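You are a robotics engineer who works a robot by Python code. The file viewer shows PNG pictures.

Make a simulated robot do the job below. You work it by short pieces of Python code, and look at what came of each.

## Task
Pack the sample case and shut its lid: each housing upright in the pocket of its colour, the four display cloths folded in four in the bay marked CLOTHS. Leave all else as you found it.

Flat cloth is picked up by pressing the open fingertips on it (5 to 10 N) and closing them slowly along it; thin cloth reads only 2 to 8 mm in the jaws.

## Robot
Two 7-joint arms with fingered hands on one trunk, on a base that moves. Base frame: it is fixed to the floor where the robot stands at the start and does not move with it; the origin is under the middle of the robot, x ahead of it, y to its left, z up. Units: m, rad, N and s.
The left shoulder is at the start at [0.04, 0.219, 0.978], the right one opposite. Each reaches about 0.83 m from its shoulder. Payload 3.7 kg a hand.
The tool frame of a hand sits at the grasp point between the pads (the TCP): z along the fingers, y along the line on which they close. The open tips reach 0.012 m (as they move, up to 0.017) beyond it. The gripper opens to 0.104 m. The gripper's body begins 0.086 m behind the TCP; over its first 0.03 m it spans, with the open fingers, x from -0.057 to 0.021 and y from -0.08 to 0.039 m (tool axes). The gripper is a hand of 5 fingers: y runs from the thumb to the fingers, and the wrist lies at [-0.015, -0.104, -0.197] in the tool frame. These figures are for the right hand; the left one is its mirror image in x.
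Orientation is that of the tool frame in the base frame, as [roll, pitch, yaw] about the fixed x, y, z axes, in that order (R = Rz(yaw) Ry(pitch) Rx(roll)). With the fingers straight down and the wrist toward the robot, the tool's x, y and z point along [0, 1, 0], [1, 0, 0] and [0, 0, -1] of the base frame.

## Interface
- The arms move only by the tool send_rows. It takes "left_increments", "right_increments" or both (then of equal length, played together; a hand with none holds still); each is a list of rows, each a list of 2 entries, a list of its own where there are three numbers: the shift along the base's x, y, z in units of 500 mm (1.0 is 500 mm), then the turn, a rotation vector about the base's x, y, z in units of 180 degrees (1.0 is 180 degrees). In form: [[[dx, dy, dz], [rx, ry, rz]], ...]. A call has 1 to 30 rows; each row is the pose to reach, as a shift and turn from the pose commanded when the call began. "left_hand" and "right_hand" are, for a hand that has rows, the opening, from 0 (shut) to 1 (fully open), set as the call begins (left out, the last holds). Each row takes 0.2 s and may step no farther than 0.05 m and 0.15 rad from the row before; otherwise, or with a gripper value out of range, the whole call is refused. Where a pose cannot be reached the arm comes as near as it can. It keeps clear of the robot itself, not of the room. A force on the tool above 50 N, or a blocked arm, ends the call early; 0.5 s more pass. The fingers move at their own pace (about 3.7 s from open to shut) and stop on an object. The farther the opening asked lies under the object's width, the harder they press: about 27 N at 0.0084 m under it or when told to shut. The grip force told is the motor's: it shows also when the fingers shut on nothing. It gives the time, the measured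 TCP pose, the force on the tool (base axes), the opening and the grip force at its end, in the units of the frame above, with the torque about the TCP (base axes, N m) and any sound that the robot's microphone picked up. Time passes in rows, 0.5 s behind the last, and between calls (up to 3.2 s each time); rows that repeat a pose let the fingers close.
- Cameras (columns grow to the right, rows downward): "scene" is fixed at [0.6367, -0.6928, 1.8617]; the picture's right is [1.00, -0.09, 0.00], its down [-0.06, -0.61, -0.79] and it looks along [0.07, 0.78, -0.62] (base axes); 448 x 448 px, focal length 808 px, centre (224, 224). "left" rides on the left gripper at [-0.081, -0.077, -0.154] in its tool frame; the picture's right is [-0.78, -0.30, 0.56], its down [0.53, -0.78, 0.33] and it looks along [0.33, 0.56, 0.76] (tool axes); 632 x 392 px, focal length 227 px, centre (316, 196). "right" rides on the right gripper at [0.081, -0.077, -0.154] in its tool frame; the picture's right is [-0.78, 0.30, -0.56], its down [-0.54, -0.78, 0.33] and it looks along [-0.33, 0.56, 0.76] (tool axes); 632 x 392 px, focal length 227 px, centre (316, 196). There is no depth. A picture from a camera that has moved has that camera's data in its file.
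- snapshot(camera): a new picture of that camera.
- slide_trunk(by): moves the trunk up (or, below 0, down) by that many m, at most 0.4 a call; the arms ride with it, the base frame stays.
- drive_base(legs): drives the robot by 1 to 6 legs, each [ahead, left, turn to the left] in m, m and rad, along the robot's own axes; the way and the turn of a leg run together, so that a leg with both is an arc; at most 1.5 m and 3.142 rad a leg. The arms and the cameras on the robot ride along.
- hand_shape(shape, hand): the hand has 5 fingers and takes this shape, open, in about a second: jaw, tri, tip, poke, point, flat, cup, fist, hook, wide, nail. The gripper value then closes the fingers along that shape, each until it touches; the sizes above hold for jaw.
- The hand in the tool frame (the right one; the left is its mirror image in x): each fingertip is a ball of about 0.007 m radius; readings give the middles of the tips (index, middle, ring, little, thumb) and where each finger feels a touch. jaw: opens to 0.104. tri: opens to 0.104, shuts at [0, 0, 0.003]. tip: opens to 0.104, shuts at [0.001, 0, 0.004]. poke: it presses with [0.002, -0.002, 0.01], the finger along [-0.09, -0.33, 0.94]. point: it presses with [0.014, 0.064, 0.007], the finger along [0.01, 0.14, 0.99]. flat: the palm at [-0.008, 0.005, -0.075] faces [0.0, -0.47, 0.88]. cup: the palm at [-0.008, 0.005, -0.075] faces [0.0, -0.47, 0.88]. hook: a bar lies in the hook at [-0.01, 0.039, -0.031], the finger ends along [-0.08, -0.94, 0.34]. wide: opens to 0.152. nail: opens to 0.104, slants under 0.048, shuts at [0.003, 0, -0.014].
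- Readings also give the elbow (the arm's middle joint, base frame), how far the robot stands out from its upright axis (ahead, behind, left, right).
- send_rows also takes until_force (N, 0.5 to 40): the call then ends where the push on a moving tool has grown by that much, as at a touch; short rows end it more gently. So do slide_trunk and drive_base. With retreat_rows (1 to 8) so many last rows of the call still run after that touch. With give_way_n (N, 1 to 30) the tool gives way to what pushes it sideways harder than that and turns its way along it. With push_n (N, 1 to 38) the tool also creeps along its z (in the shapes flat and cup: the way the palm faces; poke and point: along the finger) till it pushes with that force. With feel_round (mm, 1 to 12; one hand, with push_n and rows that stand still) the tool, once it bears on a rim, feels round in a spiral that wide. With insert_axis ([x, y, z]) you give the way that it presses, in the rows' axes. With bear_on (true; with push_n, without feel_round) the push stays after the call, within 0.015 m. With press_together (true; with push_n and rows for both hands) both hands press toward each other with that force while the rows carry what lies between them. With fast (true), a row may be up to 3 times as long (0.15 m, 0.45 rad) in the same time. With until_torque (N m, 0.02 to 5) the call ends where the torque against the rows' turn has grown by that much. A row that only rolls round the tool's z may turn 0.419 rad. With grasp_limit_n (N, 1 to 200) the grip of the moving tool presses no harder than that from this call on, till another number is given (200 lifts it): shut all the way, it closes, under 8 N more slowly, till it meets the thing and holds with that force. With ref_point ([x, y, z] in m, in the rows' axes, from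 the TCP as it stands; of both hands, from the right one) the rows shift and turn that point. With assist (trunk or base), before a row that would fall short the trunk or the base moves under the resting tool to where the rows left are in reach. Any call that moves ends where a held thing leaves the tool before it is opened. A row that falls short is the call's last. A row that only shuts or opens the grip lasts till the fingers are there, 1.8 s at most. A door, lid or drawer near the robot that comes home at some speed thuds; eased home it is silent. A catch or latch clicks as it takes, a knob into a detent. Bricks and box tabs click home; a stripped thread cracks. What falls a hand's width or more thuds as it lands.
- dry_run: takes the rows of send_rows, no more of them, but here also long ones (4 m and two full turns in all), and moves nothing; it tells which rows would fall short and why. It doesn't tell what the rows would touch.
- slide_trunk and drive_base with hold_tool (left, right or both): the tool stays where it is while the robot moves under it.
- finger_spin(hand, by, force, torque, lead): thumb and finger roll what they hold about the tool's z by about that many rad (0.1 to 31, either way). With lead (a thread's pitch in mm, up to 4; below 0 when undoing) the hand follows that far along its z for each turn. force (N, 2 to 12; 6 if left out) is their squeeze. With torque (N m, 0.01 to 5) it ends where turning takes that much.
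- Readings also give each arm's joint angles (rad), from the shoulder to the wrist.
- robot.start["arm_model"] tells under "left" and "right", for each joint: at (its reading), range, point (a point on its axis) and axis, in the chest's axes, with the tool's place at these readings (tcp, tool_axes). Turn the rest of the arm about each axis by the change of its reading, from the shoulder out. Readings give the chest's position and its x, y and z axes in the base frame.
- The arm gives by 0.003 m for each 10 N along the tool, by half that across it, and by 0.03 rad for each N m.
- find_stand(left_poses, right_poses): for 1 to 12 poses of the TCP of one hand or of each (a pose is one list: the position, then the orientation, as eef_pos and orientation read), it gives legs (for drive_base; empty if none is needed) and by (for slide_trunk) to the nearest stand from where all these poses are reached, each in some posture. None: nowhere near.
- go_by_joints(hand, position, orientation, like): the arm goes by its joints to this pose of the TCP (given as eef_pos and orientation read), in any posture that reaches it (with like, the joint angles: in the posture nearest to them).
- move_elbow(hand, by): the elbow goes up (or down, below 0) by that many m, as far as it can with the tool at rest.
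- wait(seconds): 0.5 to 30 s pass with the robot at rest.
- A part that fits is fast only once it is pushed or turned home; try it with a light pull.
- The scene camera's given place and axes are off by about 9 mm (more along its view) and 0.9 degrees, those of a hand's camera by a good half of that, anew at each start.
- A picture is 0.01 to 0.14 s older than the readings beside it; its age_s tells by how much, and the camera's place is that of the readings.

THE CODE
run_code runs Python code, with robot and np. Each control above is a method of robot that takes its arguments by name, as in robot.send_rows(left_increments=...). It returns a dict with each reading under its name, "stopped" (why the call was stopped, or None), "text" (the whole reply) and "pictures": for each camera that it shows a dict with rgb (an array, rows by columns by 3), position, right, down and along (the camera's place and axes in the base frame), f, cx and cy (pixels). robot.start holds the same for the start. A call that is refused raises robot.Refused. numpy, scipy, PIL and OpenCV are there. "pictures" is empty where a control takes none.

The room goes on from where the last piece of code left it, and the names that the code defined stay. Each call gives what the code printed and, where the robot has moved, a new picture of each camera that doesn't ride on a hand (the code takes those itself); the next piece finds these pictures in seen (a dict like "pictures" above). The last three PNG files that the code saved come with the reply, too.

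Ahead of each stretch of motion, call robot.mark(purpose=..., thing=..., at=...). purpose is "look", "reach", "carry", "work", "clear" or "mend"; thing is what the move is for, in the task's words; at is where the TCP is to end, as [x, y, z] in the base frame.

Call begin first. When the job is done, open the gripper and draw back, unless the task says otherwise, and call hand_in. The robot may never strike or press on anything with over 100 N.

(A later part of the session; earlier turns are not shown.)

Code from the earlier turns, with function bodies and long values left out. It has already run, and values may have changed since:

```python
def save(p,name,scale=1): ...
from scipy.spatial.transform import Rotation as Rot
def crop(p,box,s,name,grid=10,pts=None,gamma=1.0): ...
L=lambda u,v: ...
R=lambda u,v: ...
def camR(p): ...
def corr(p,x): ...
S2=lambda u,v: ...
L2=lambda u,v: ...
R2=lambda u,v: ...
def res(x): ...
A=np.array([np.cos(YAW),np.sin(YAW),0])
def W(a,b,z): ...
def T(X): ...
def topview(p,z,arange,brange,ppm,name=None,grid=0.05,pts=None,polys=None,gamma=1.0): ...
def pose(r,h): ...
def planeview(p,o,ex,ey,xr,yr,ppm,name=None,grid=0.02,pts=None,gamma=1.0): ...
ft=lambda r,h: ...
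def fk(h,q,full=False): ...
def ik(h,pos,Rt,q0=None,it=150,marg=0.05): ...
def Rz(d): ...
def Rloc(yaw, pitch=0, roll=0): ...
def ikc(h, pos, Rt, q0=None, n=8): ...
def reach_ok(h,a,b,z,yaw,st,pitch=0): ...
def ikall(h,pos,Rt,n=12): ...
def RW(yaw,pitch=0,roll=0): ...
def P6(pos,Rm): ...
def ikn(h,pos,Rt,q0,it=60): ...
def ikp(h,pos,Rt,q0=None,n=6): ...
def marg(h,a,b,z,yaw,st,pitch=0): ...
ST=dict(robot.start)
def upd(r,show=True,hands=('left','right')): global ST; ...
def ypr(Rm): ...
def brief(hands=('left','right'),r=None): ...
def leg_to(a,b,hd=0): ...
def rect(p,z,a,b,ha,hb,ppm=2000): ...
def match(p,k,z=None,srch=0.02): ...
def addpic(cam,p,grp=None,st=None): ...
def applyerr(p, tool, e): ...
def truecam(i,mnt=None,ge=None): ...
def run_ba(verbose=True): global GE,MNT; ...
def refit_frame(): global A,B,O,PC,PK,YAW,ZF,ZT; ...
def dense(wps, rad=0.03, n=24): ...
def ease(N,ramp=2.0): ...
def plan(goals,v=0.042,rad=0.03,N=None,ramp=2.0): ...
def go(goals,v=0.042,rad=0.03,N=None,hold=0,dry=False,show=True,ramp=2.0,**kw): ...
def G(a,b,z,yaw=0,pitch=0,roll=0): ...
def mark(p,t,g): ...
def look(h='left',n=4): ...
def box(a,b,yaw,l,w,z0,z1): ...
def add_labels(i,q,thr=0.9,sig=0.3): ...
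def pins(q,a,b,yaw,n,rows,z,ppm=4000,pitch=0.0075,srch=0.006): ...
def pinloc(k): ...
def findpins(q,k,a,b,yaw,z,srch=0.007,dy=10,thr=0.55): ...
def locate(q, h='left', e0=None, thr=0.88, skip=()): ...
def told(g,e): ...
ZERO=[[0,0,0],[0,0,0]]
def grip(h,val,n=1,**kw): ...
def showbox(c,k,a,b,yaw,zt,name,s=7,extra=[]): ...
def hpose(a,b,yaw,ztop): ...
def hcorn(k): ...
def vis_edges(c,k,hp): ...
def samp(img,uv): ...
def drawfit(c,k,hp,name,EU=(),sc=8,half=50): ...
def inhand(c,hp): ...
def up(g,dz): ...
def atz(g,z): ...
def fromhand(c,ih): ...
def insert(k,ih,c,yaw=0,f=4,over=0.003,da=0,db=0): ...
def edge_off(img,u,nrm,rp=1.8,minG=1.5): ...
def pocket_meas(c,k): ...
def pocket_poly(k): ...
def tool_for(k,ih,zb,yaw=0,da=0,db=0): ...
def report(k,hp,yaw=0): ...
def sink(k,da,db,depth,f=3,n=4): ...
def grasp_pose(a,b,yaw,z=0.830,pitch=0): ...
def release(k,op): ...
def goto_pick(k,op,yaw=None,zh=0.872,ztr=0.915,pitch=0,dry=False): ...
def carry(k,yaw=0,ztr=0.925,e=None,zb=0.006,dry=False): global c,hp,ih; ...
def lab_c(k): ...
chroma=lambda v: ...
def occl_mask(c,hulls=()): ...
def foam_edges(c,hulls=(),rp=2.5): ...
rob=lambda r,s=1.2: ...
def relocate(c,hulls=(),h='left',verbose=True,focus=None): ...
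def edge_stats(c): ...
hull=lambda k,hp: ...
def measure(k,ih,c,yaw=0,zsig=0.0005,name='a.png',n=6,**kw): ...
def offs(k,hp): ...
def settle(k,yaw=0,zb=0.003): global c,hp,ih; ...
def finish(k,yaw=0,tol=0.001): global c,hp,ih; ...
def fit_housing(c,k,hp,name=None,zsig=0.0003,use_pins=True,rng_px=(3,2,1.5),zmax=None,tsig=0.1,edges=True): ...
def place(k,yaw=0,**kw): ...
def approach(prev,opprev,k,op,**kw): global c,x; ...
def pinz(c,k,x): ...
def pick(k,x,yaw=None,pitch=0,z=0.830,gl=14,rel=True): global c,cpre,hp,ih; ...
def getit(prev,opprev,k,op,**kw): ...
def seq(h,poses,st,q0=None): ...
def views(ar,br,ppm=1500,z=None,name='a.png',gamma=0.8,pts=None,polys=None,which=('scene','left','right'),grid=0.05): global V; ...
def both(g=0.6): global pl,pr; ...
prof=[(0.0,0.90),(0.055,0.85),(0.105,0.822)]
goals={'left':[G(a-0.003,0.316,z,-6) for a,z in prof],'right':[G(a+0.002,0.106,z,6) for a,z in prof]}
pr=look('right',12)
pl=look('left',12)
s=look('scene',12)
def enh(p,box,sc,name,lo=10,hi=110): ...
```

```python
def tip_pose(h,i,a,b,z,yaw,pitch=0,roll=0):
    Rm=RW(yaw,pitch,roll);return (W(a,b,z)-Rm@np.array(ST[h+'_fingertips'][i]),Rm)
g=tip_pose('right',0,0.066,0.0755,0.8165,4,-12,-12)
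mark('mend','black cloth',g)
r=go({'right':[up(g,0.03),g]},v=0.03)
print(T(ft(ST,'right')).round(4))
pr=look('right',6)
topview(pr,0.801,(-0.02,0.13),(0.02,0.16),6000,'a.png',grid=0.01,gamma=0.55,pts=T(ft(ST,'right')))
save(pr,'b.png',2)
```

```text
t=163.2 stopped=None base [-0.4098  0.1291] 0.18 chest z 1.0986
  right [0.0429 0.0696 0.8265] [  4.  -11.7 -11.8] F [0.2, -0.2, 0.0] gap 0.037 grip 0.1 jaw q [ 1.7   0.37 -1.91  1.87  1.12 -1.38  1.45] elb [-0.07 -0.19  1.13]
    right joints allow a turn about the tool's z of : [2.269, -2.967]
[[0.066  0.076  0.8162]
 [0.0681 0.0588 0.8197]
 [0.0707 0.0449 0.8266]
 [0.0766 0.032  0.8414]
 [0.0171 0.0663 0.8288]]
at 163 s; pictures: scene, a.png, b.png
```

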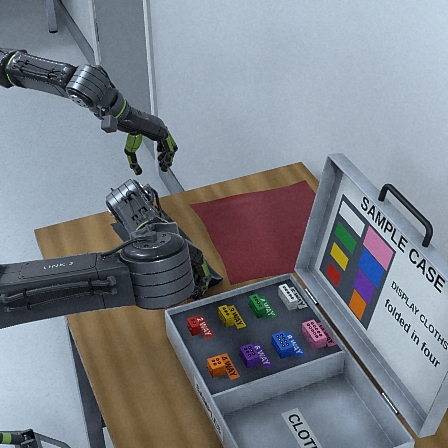

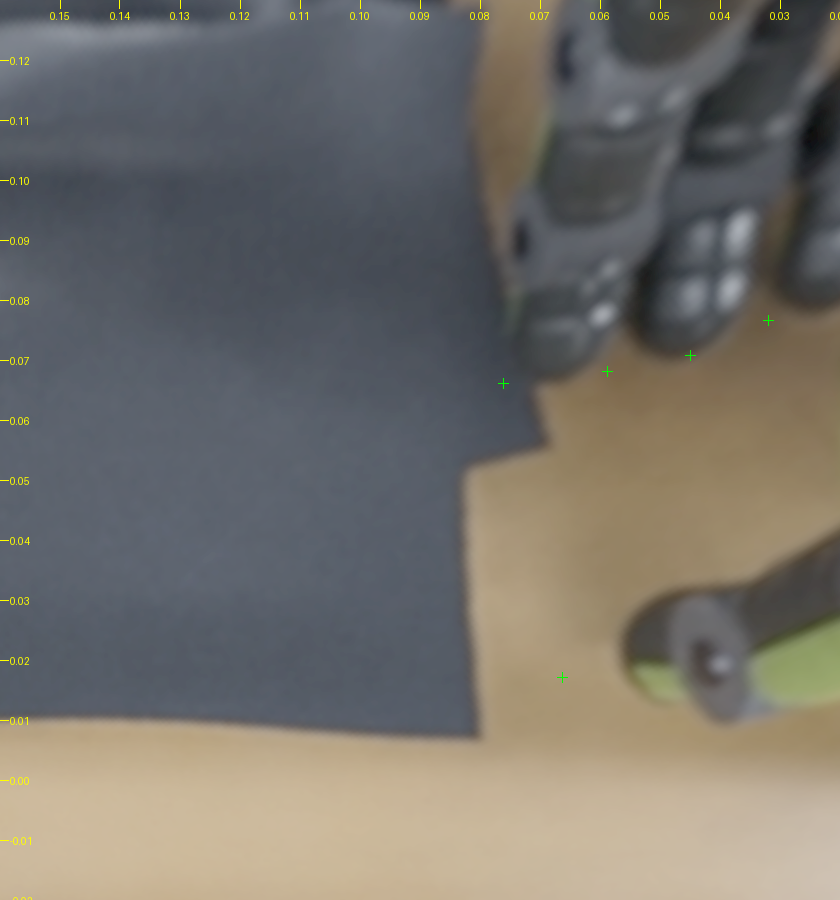

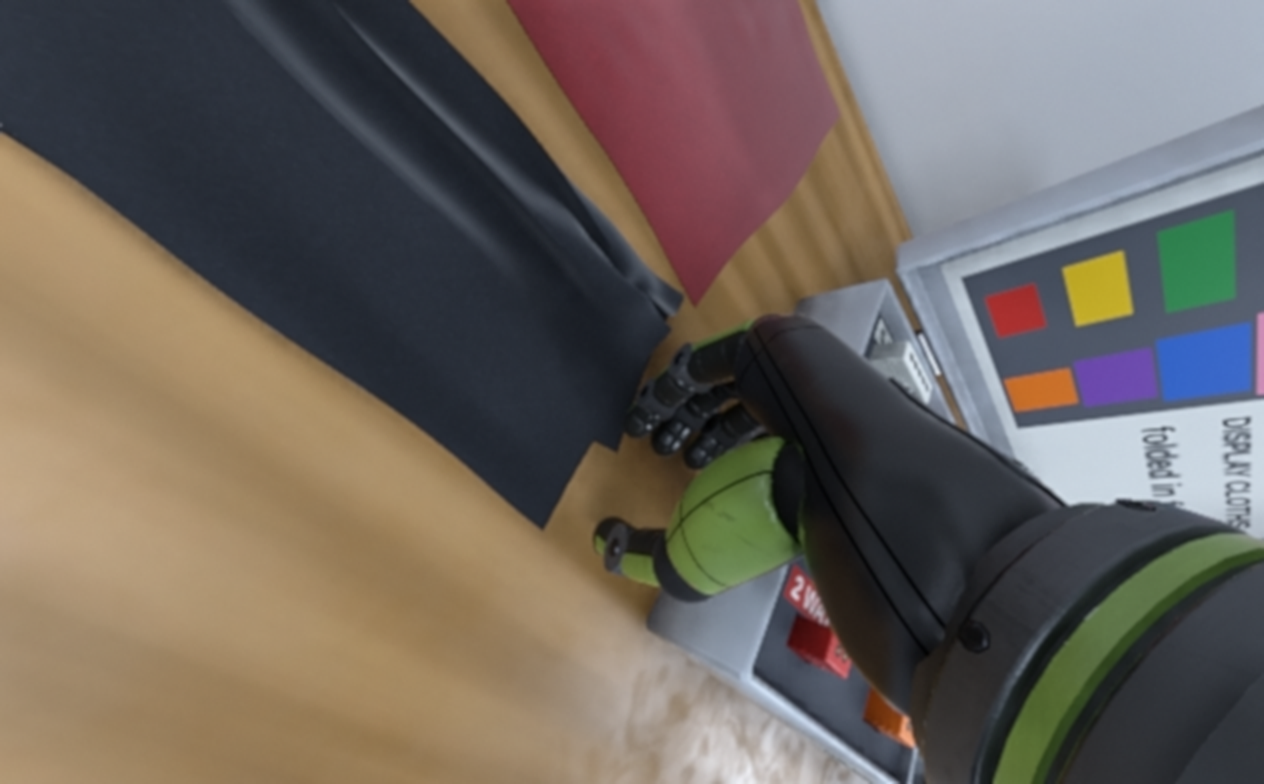

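```python
g=tip_pose('right',0,0.0605,0.0755,0.8045,4,-12,-12)
mark('mend','black cloth',g)
r=go({'right':[g]},N=3,until_force=3)
print(T(ft(ST,'right'))[0].round(4))
rows=[[(-A*0.046*t/0.5).tolist(),[0,0,0]] for t in (0,0.08,0.22,0.38,0.54,0.7,0.85,0.95,1)]
mark('mend','black cloth',pose(ST,'right')[0]-A*0.046)
r=upd(robot.send_rows(right_increments=rows,push_n=4),hands=['right'])
print(T(ft(ST,'right'))[0].round(4))
both()
views((-0.08,0.2),(0.02,0.4),2000,name='c.png',which=('left','right'),gamma=0.55,grid=0.02)
```

```text
t=164.7 stopped=stopped in row 3 (right hand): the force on the tool changed by as much as was asked; the commanded pose now lies on the row's line, as far along as the tool got base [-0.4098  0.1291] 0.18 chest z 1.0979
  right [0.0393 0.0693 0.8177] [  4.1 -12.  -12.3] F [0.1, -0.3, 0.8] gap 0.037 grip 0.0 jaw q [ 1.7   0.36 -1.94  1.87  1.12 -1.37  1.47] elb [-0.07 -0.18  1.13]
    right joints allow a turn about the tool's z of : [2.269, -2.967]
    stopped in row 3 (right hand) : the force on the tool changed by as much as was asked; the commanded pose now lies on the row's line, as far along as the tool got
[0.0623 0.0757 0.8072]
t=166.8 stopped=None base [-0.4098  0.1291] 0.18 chest z 1.0979
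  right [-0.0062  0.0683  0.8182] [  3.9 -11.6 -12.3] F [1.5, -0.1, 4.3] gap 0.0363 grip 0.0 jaw q [ 1.7   0.37 -1.93  2.04  1.08 -1.45  1.61] elb [-0.07 -0.19  1.13]
    right_touch : [[0.0099, 0.0266, 0.0123], None, None, None, None]
    right joints allow a turn about the tool's z of : [2.094, -4.014]
[0.0184 0.0747 0.8083]
at 167 s; pictures: scene, a.png, b.png, c.png
```

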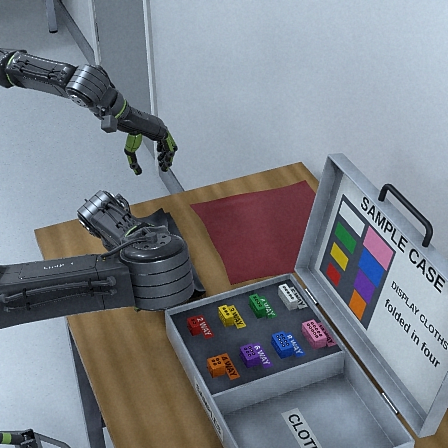

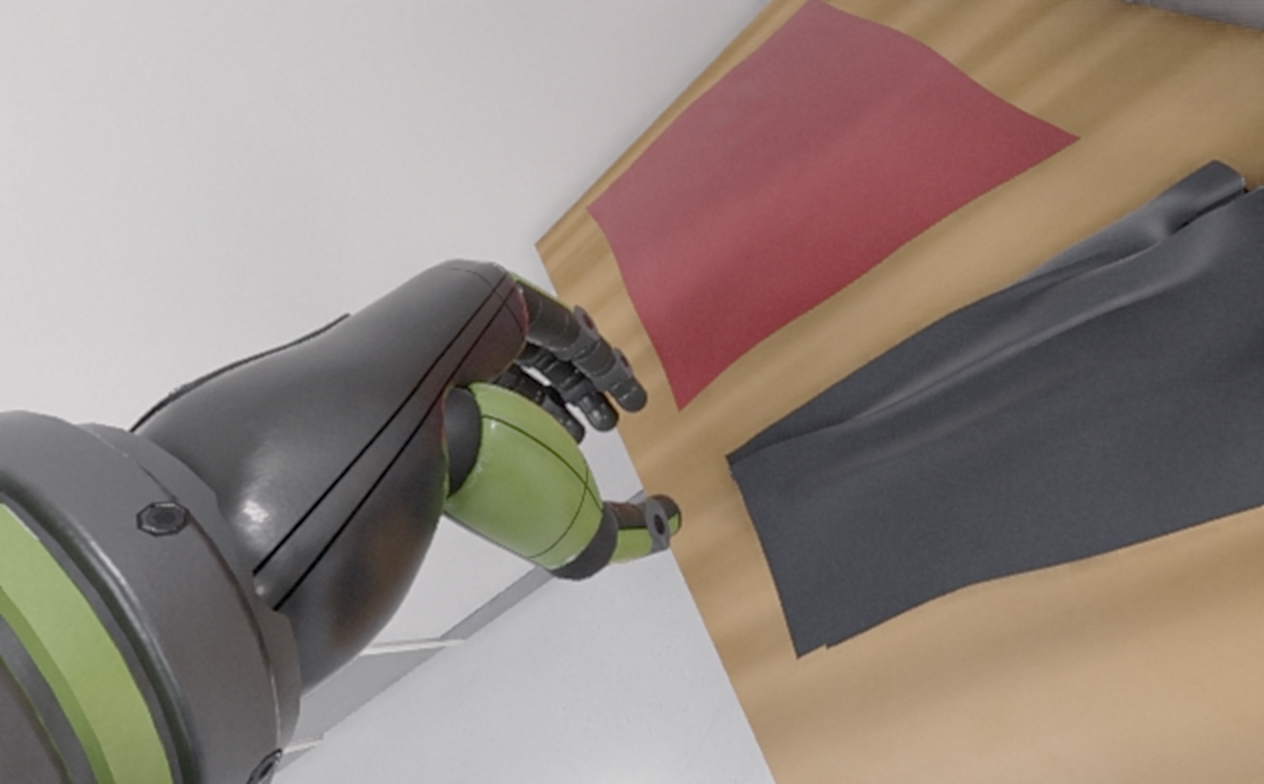

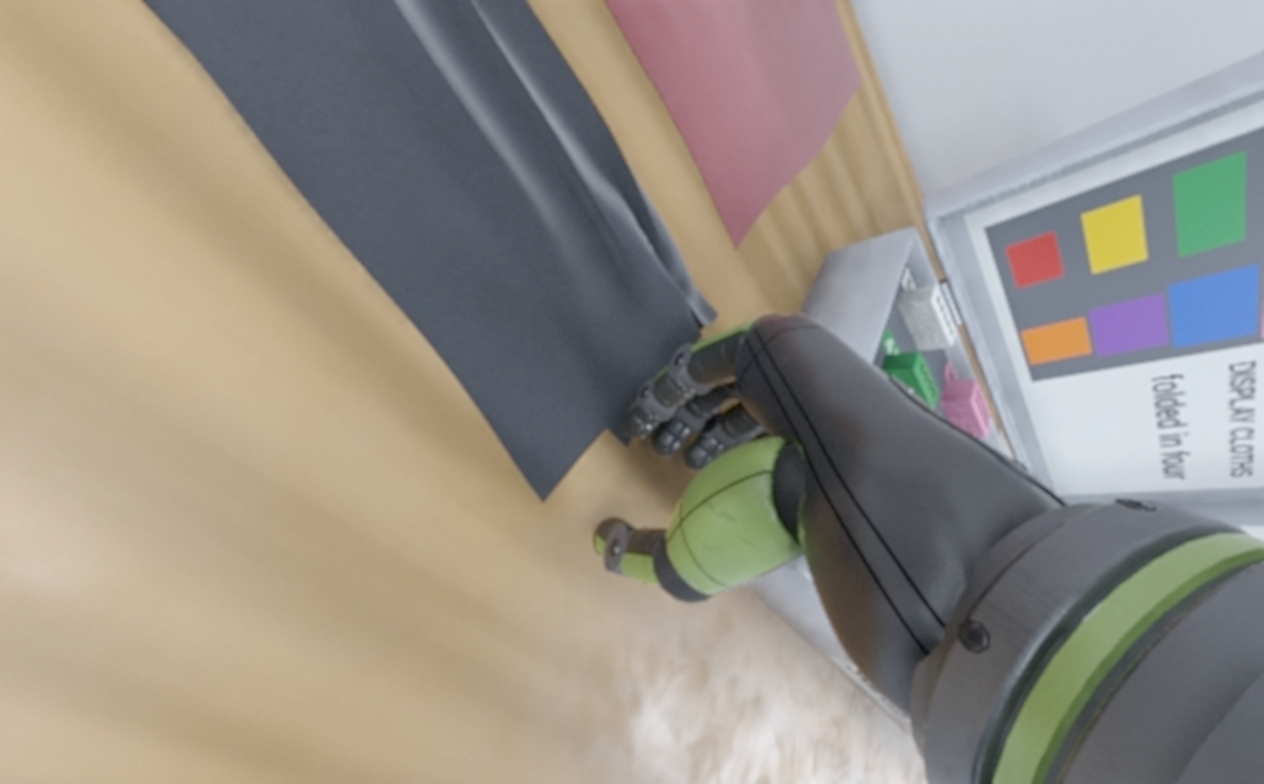

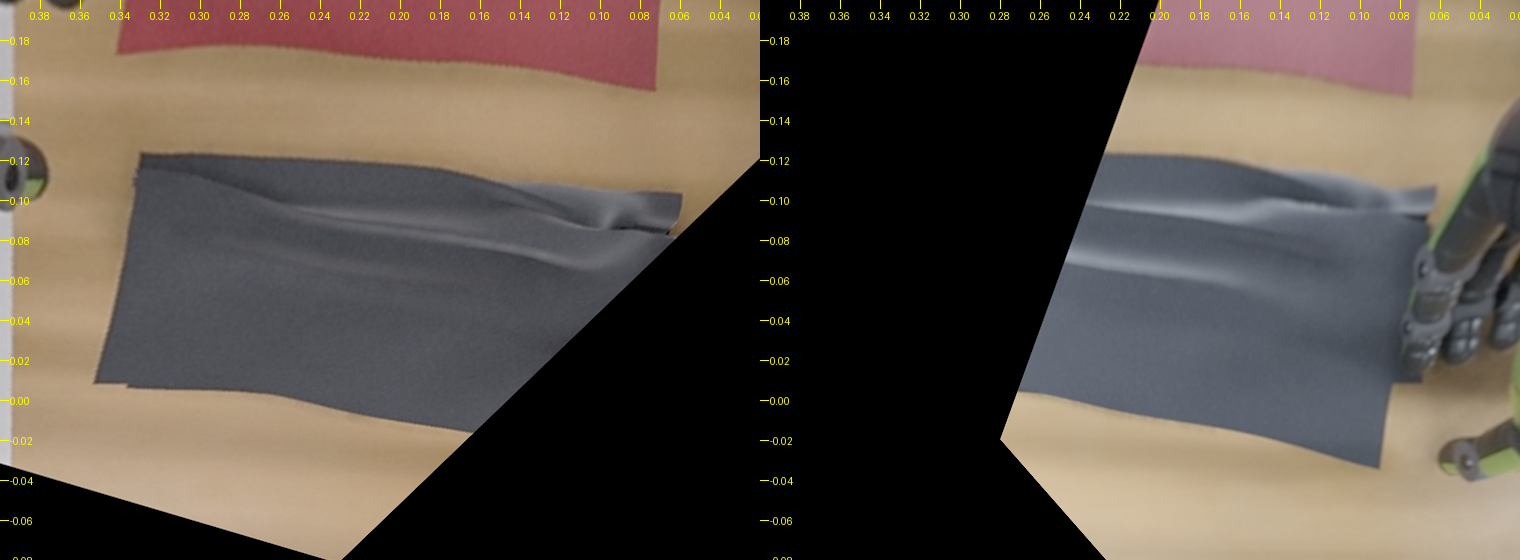

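```python
pr=look('right',6)
topview(pr,0.801,(-0.06,0.06),(0.03,0.15),6000,'a.png',grid=0.01,gamma=0.55,pts=T(ft(ST,'right')))
def two_tip_pose(h,pt,pi,z,roll=0):
    # pose that puts thumb tip over pt and index tip over pi (a,b)
    f=np.array(ST[h+'_fingertips']);d=f[0]-f[4];v=np.array(pi)-pt
    yaw=np.degrees(np.arctan2(v[1],v[0])-np.arctan2(d[0],d[1]));Rm=RW(yaw,0,roll);m=(np.array(pi)+pt)/2
    p=W(m[0],m[1],z)-Rm@((f[0]+f[4])/2*[1,1,0]);print('yaw',yaw,'span',np.linalg.norm(v),np.hypot(*d[:2]));return (p,Rm)
gr=two_tip_pose('right',(-0.024,0.0965),(0.022,0.0755),0.816,roll=-4)
gl=G(0.027,0.322,0.817,-15)
goals={'left':[atz(gl,0.86),gl],'right':[up(pose(ST,'right'),0.015),up(gr,0.012),gr]}
r=go(goals,dry=True,v=0.03)
```

```text
yaw -31.51438037962841 span 0.050566787519082126 0.052690131903421915
10 rows: every row is in reach
left fingertips at the last pose, as now bent (base frame): [[0.586, 0.645, 0.813], [0.584, 0.662, 0.813], [0.584, 0.678, 0.817], [0.586, 0.693, 0.829], [0.533, 0.649, 0.814]]
right fingertips at the last pose, as now bent (base frame): [[0.628, 0.414, 0.809], [0.623, 0.397, 0.811], [0.62, 0.381, 0.816], [0.618, 0.367, 0.829], [0.576, 0.421, 0.811]]
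at 167 s; pictures: scene, a.png
```

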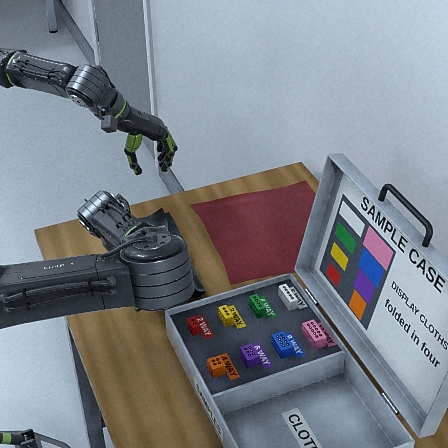

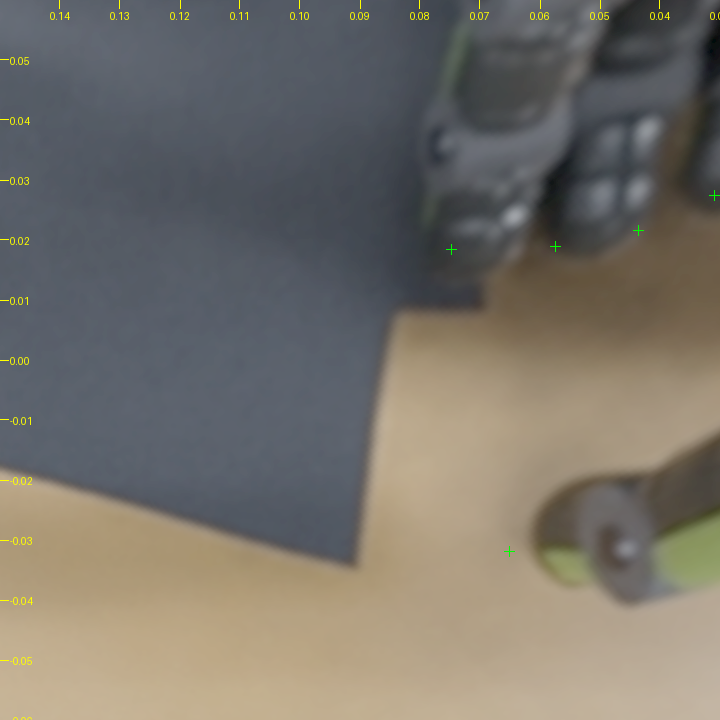

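```python
gr=two_tip_pose('right',(-0.0265,0.098),(0.019,0.0745),0.8165,roll=-4)
gl=G(0.026,0.323,0.818,-15)
goals={'left':[atz(gl,0.86),gl],'right':[up(pose(ST,'right'),0.015),up(gr,0.012),gr]}
mark('mend','black cloth',gr)
r=go(goals,v=0.03,left_hand=0.2)
r=upd(robot.send_rows(left_increments=[ZERO]*4,right_increments=[ZERO]*4,push_n=6))
print(T(ft(ST,'right')).round(4),T(ft(ST,'left')).round(4))
both()
```

```text
yaw -34.29225987649288 span 0.051210350516277474 0.052690131903421915
t=169.4 stopped=None base [-0.4098  0.1291] 0.18 chest z 1.098
  left [0.0262 0.3232 0.8178] [-15.1  -0.    0. ] F [-0.4, 0.2, -0.3] gap 0.0218 grip 0.0 jaw q [ 1.25  1.08 -1.51  2.21  0.77 -1.1   1.03] elb [-0.21  0.62  1.05]
  right [-0.0061  0.0847  0.8142] [-33.9  -0.3  -3.9] F [0.2, 0.1, 0.0] gap 0.0359 grip 0.0 jaw q [ 1.61  0.21 -1.89  1.98  1.08 -1.78  2.37] elb [-0.06 -0.14  1.1 ]
    left joints allow a turn about the tool's z of : [3.84, -1.92]
    right joints allow a turn about the tool's z of : [0.873, -1.745]
t=170.4 stopped=None base [-0.4098  0.1291] 0.18 chest z 1.0984
  left [0.0261 0.3224 0.8125] [-15.1   0.3   0. ] F [-1.8, 0.5, 8.4] gap 0.022 grip 0.0 jaw q [ 1.24  1.08 -1.52  2.2   0.75 -1.09  1.04] elb [-0.21  0.62  1.04]
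  right [-0.0062  0.0843  0.8111] [-34.   -0.   -3.7] F [0.0, 0.0, 4.8] gap 0.0365 grip 0.0 jaw q [ 1.6   0.21 -1.9   1.98  1.06 -1.78  2.38] elb [-0.06 -0.14  1.1 ]
    left_mean force : [-0.43, 0.35, 1.7]
    right_mean force : [0.05, -0.36, 3.14]
    right_touch : [[0.0104, 0.0259, 0.0116], None, None, None, None]
    left joints allow a turn about the tool's z of : [3.84, -1.92]
    right joints allow a turn about the tool's z of : [0.873, -1.745]
[[ 1.690e-02  7.580e-02  8.063e-01]
 [ 7.900e-03  6.010e-02  8.076e-01]
 [-3.000e-04  4.770e-02  8.126e-01]
 [-7.300e-03  3.380e-02  8.261e-01]
 [-2.830e-02  9.790e-02  8.080e-01]] [[0.0409 0.3126 0.8099]
 [0.0459 0.3286 0.8103]
 [0.0503 0.3435 0.8125]
 [0.0569 0.358  0.8244]
 [0.0082 0.3272 0.8101]]
at 170 s; pictures: scene, a.png, b.png
```

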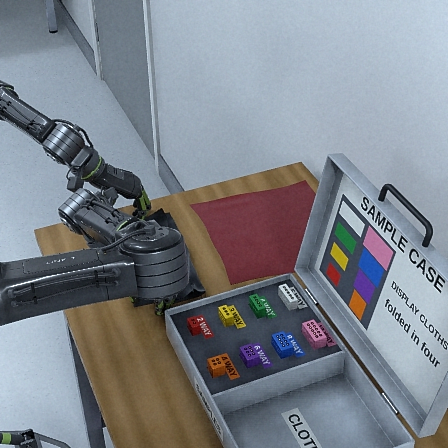

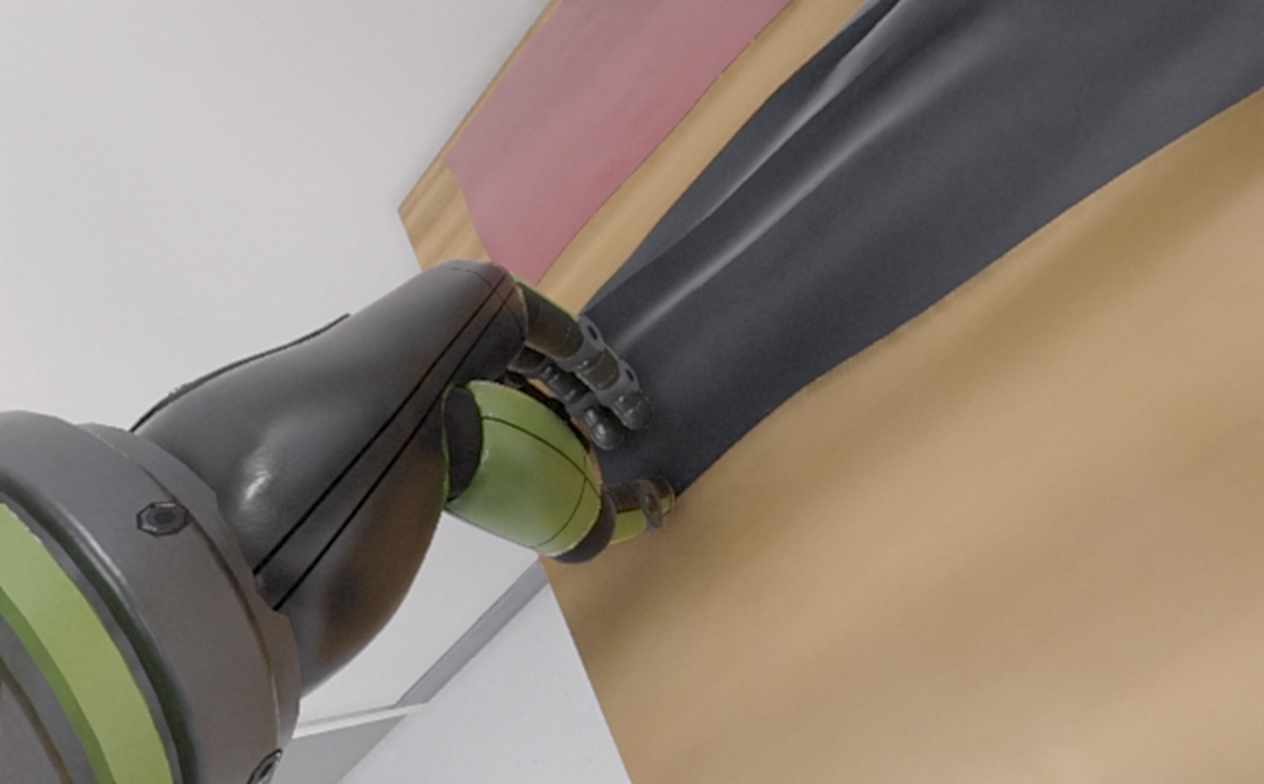

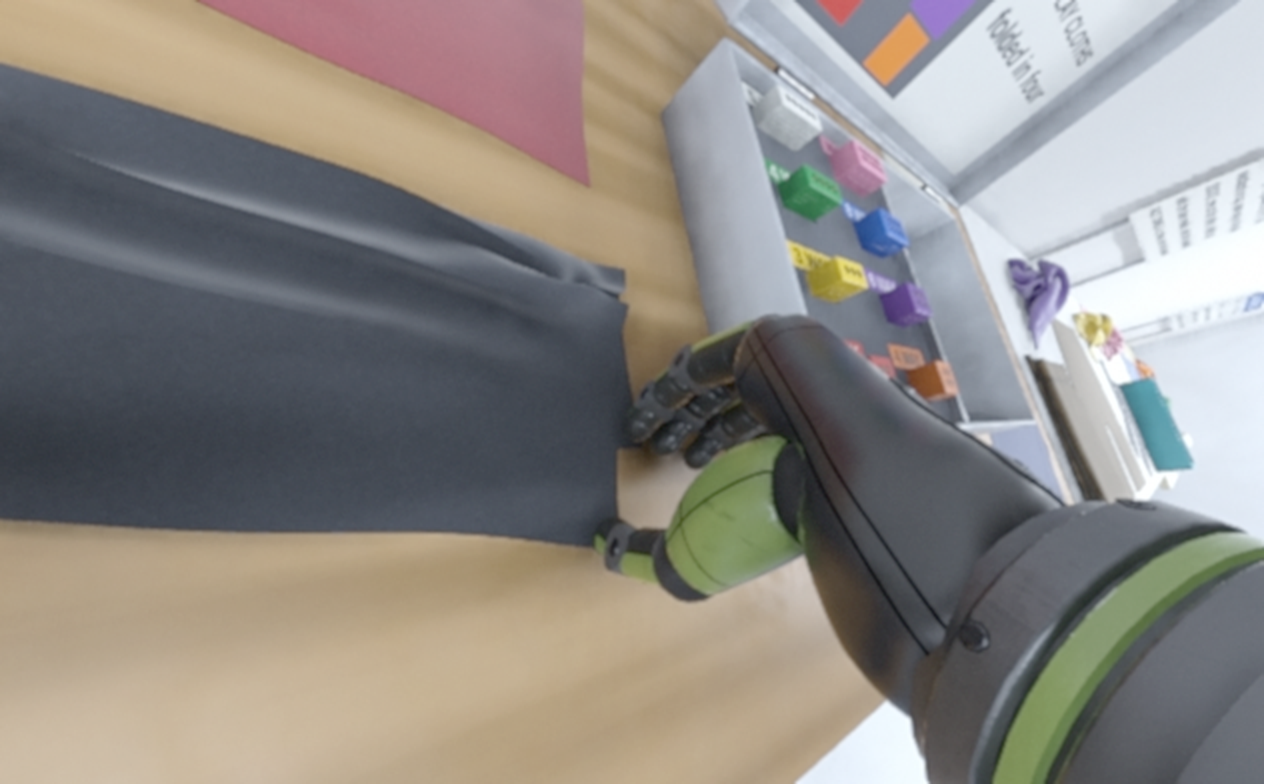

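```python
p0,R0=pose(ST,'right');rv=-R0[:,0]*np.radians(2.5)
print((Rot.from_rotvec(rv).apply(R0@np.array(ST['right_fingertips'][4]))-R0@np.array(ST['right_fingertips'][4])).round(4))
mark('mend','black cloth',p0)
r=upd(robot.send_rows(left_increments=[ZERO]*4,right_increments=[[[0,0,0],(rv/np.pi).tolist()]]*4,left_hand=0,right_hand=0,push_n=7,grasp_limit_n=27))
print(T(ft(ST,'right')).round(4),T(ft(ST,'left')).round(4))
both()
```

```text
[ 0.0001 -0.0001 -0.0011]
t=171.7 stopped=None base [-0.4098  0.1291] 0.18 chest z 1.0983
  left [0.027  0.3223 0.8134] [-15.1   0.4  -0.1] F [0.7, -0.2, 6.4] gap 0.0 grip 0.0 jaw q [ 1.24  1.08 -1.52  2.2   0.75 -1.08  1.03] elb [-0.21  0.62  1.04]
  right [-0.0075  0.0853  0.8119] [-34.1   2.1  -3.6] F [-2.3, 0.7, 8.1] gap 0.0053 grip 0.1 jaw q [ 1.6   0.19 -1.91  1.98  1.05 -1.81  2.41] elb [-0.05 -0.13  1.1 ]
    left_mean force : [-1.02, -0.03, 7.4]
    right_mean force : [-1.94, 0.9, 7.91]
    right_touch : [None, None, None, None, [0.0025, -0.019, 0.0141]]
    left joints allow a turn about the tool's z of : [3.84, -1.92]
    right joints allow a turn about the tool's z of : [0.698, -1.745]
[[ 0.0027  0.0855  0.8082]
 [-0.0067  0.0718  0.8095]
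 [-0.0162  0.0573  0.8149]
 [-0.0234  0.0452  0.8265]
 [-0.0208  0.0929  0.8067]] [[0.0323 0.3147 0.8083]
 [0.0336 0.3318 0.8093]
 [0.0351 0.3475 0.8132]
 [0.0389 0.3624 0.827 ]
 [0.0162 0.3255 0.8103]]
at 173 s; pictures: scene, a.png, b.png
```

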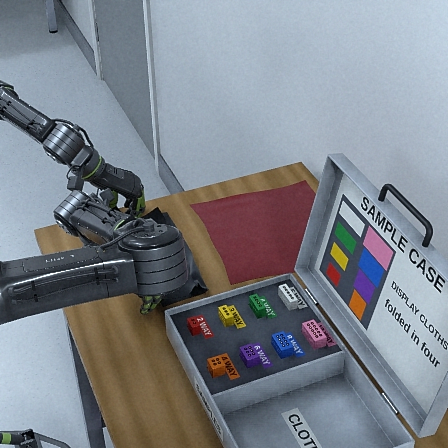

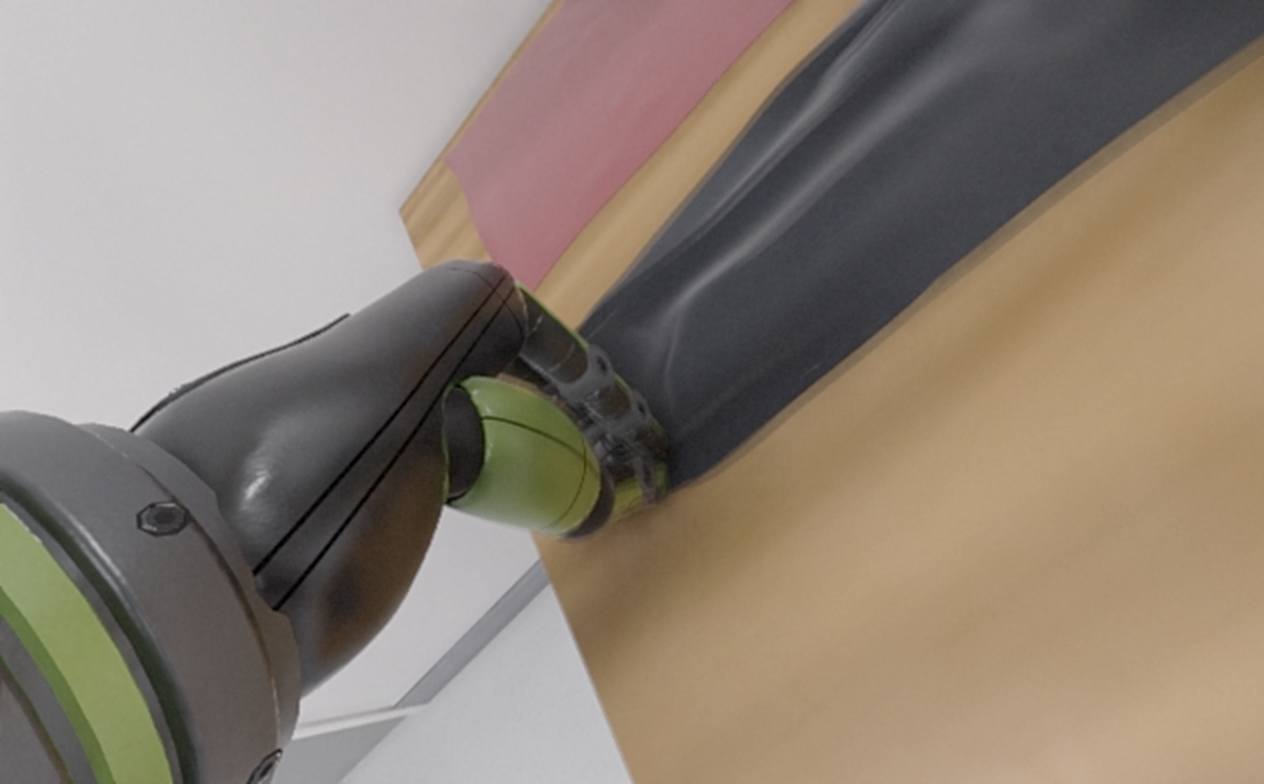

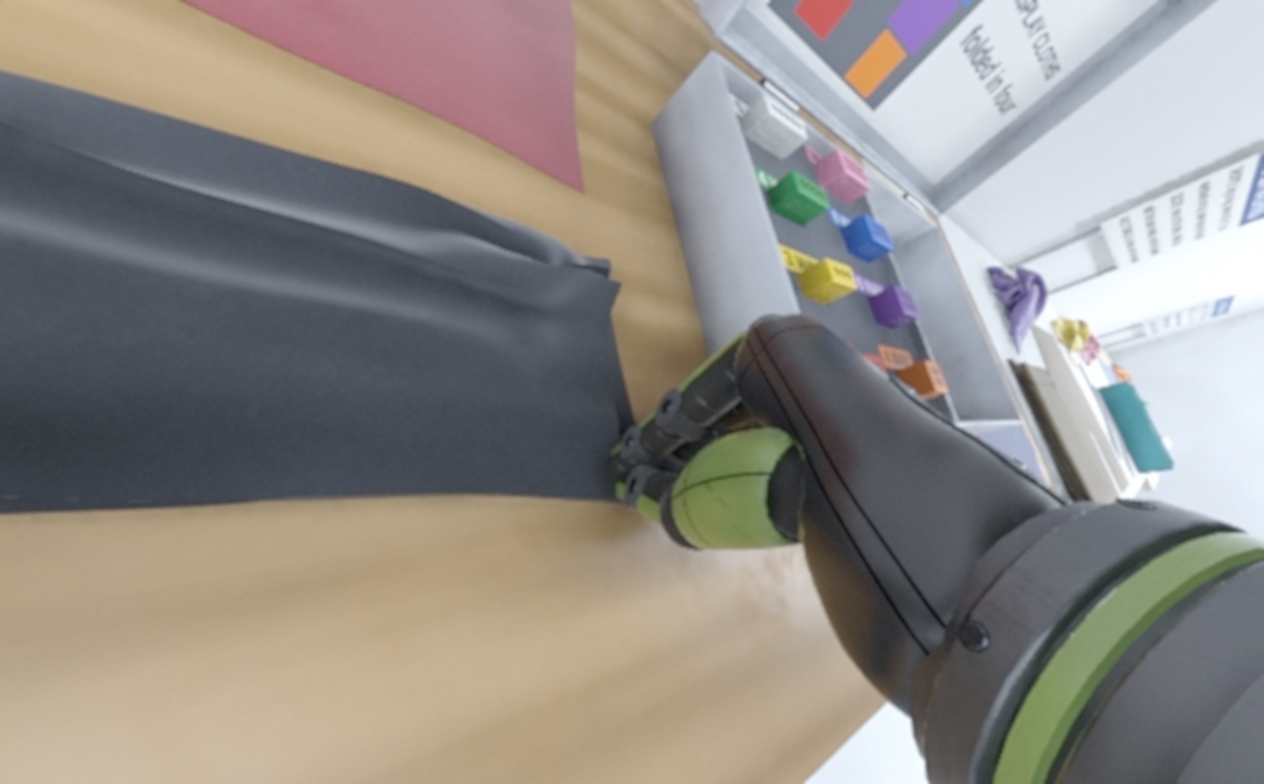

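```python
pL_,pR_=T(pose(ST,'left')[0]),T(pose(ST,'right')[0])
gl=G(pL_[0]+0.01,pL_[1]-0.001,0.87,-15);gr=G(pR_[0]+0.012,pR_[1]+0.002,0.87,-28)
mark('mend','black cloth',gr)
r=go({'left':[gl],'right':[gr]},v=0.015)
both()
crop(look('scene'),(100,190,240,330),6,'c.png',gamma=0.6)
```

```text
t=174.6 stopped=None base [-0.4098  0.1292] 0.18 chest z 1.0982
  left [0.0355 0.3217 0.8655] [-15.1  -0.5   0. ] F [-0.5, 0.2, -0.5] gap 0.0 grip 27.2 jaw q [ 1.35  1.07 -1.44  2.21  0.94 -1.18  0.96] elb [-0.21  0.62  1.06]
  right [0.0055 0.0868 0.8678] [-27.9   0.4  -0.3] F [0.0, 0.0, 0.0] gap 0.0 grip 2.4 jaw q [ 1.7   0.29 -1.81  2.06  1.08 -1.76  2.26] elb [-0.06 -0.16  1.13]
    left joints allow a turn about the tool's z of : [3.665, -2.094]
    right joints allow a turn about the tool's z of : [1.571, -1.571]
at 179 s; pictures: scene, a.png, b.png, c.png
```

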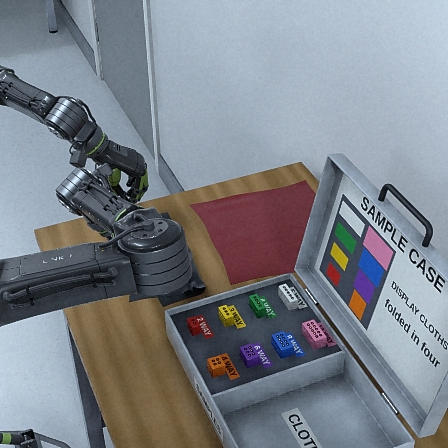

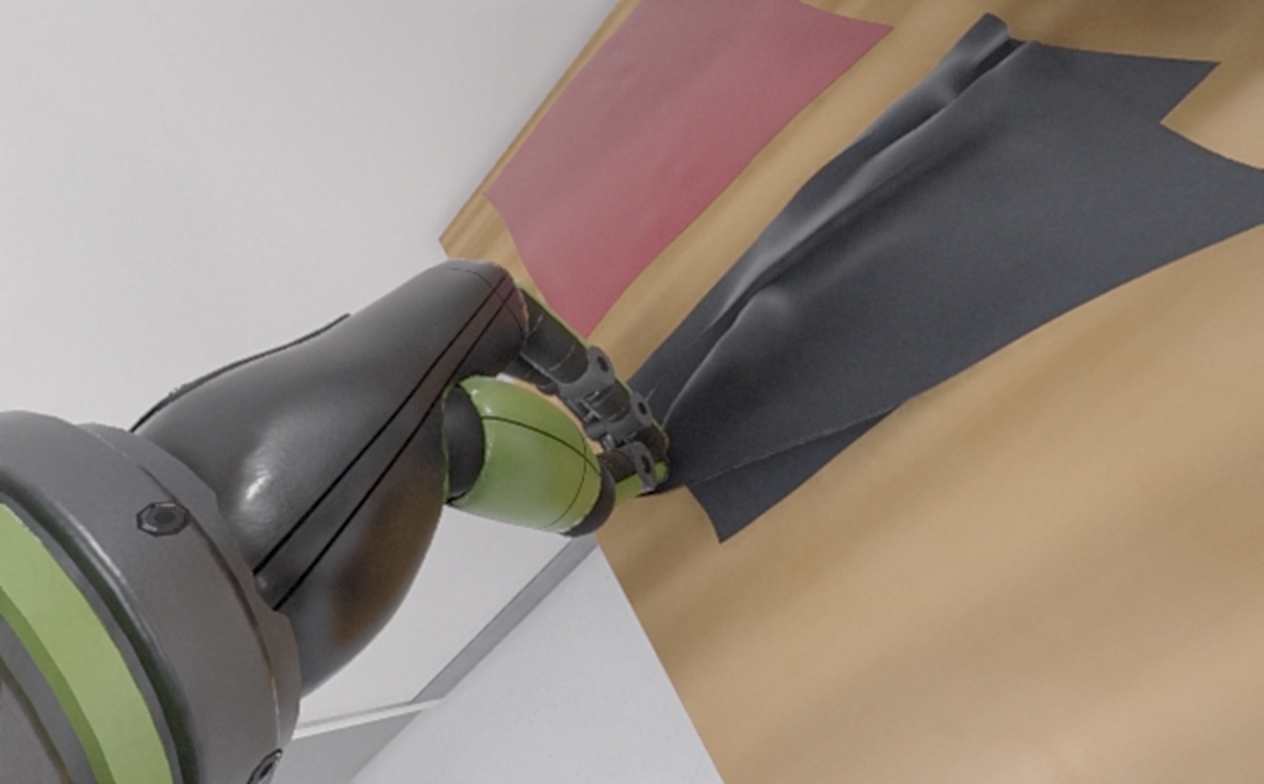

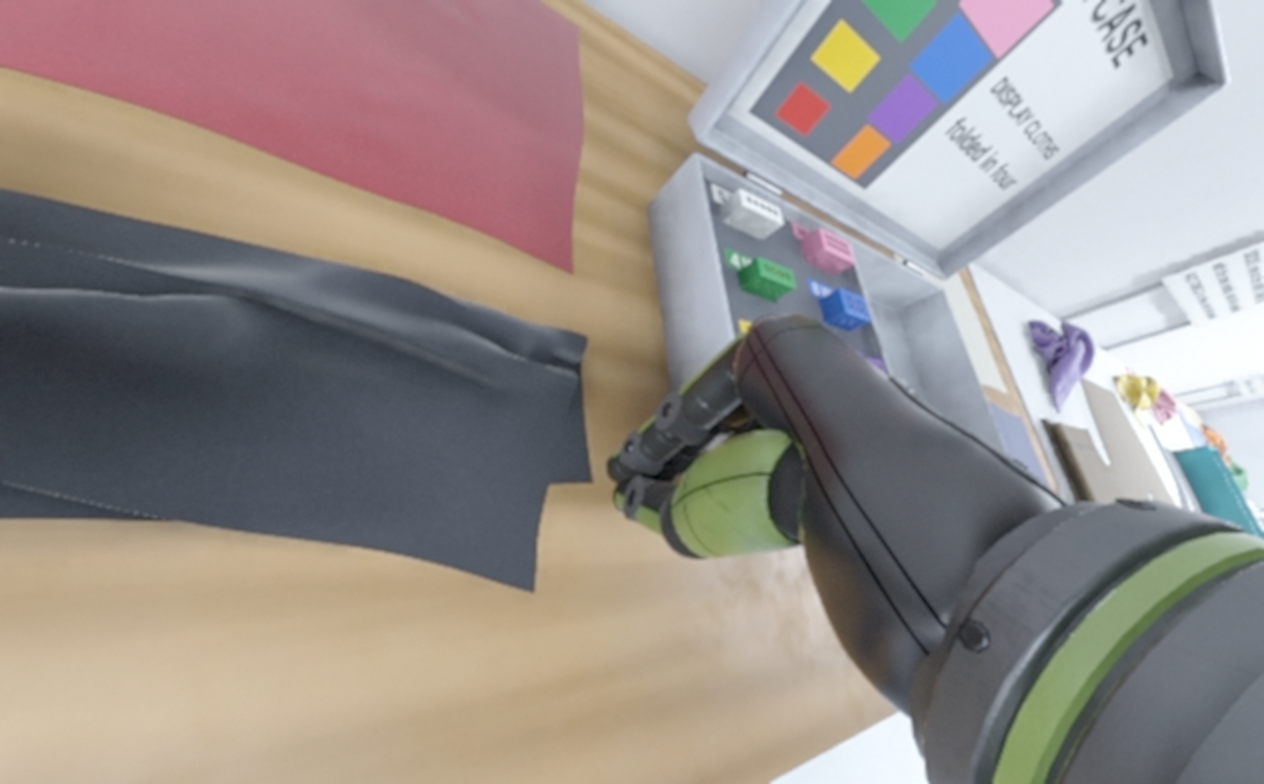

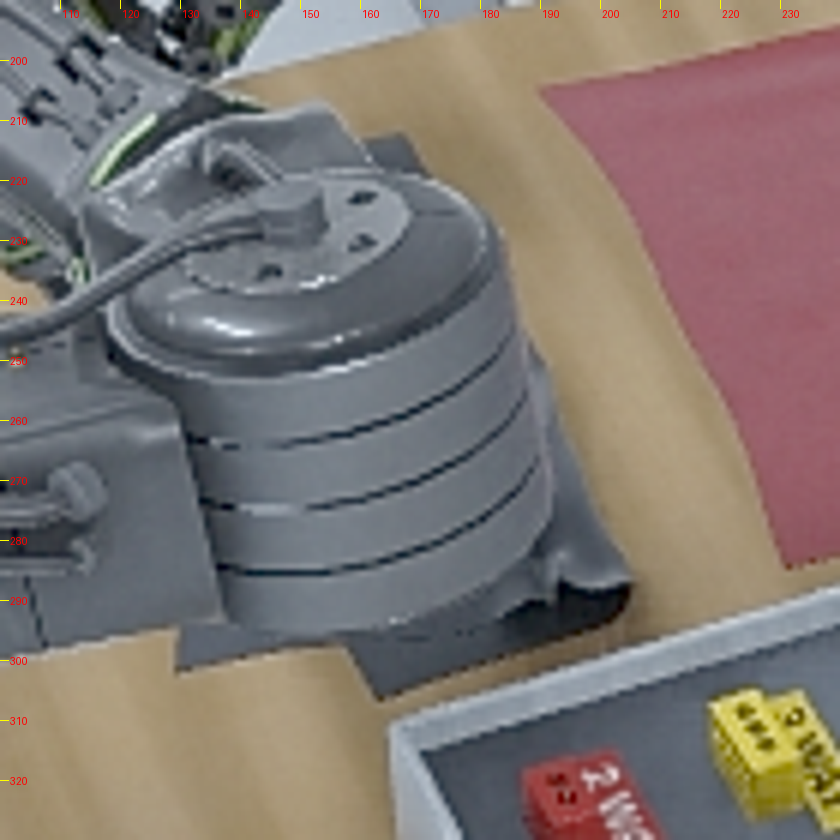

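```python
views((-0.08,0.2),(0.02,0.4),2000,name='c.png',which=('left','right'),gamma=0.55,grid=0.02)
r=robot.snapshot(camera='scene');print(r['text'][:300])
```

```text
taken
at 185 s; pictures: c.png
```

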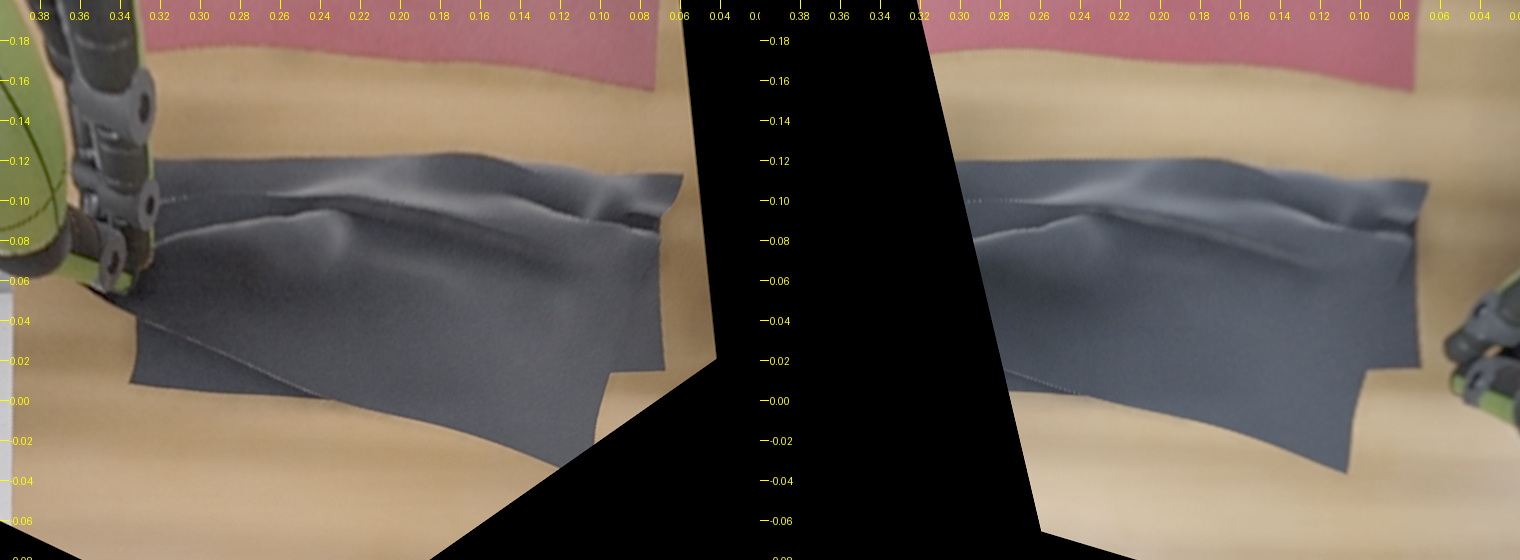

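```python
gr=G(-0.0153,0.127,0.817,55)
mark('mend','black cloth',gr)
r=go({'right':[atz(gr,0.85),gr]},v=0.04,right_hand=0.19)
def press(hands,f=7,n=3):
    return upd(robot.send_rows(**{h+'_increments':[ZERO]*n for h in hands},push_n=f),hands=hands)
def shut(hands,f=7,n=2):
    r=upd(robot.send_rows(**{h+'_increments':[ZERO]*n for h in hands},**{h+'_hand':0 for h in hands},push_n=f,grasp_limit_n=27),hands=hands)
    for i in range(4):
        if all(ST[h+'_gripper_force']>20 for h in hands): break
        r=upd(robot.send_rows(**{h+'_increments':[ZERO]*2 for h in hands},push_n=f),hands=hands)
    return r
r=press(['right'])
print(T(ft(ST,'right')).round(4))
both()
```

```text
t=188.2 stopped=None base [-0.4098  0.1292] 0.18 chest z 1.096
  right [-0.0155  0.1261  0.816 ] [55.1 -0.3  0.3] F [-0.2, -0.1, 0.2] gap 0.0185 grip 0.0 jaw q [ 1.72  0.54 -2.03  2.1   0.95 -0.69  0.92] elb [-0.09 -0.24  1.13]
    right joints allow a turn about the tool's z of : [2.269, -0.175]
t=189.3 stopped=None base [-0.4098  0.1291] 0.18 chest z 1.0964
  right [-0.0158  0.1266  0.8115] [55.  -0.2  0.3] F [0.2, -1.3, 8.9] gap 0.0187 grip 0.0 jaw q [ 1.7   0.54 -2.03  2.09  0.92 -0.69  0.93] elb [-0.09 -0.24  1.12]
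    left_mean force : [-0.5, -0.07, -0.31]
    right_mean force : [-0.08, -0.4, 3.03]
    right joints allow a turn about the tool's z of : [2.269, -0.175]
[[-0.0106  0.1445  0.8075]
 [ 0.0028  0.1345  0.8075]
 [ 0.0162  0.1249  0.8115]
 [ 0.0299  0.1173  0.8227]
 [-0.025   0.1111  0.8085]]
at 191 s; pictures: scene, a.png, b.png
```

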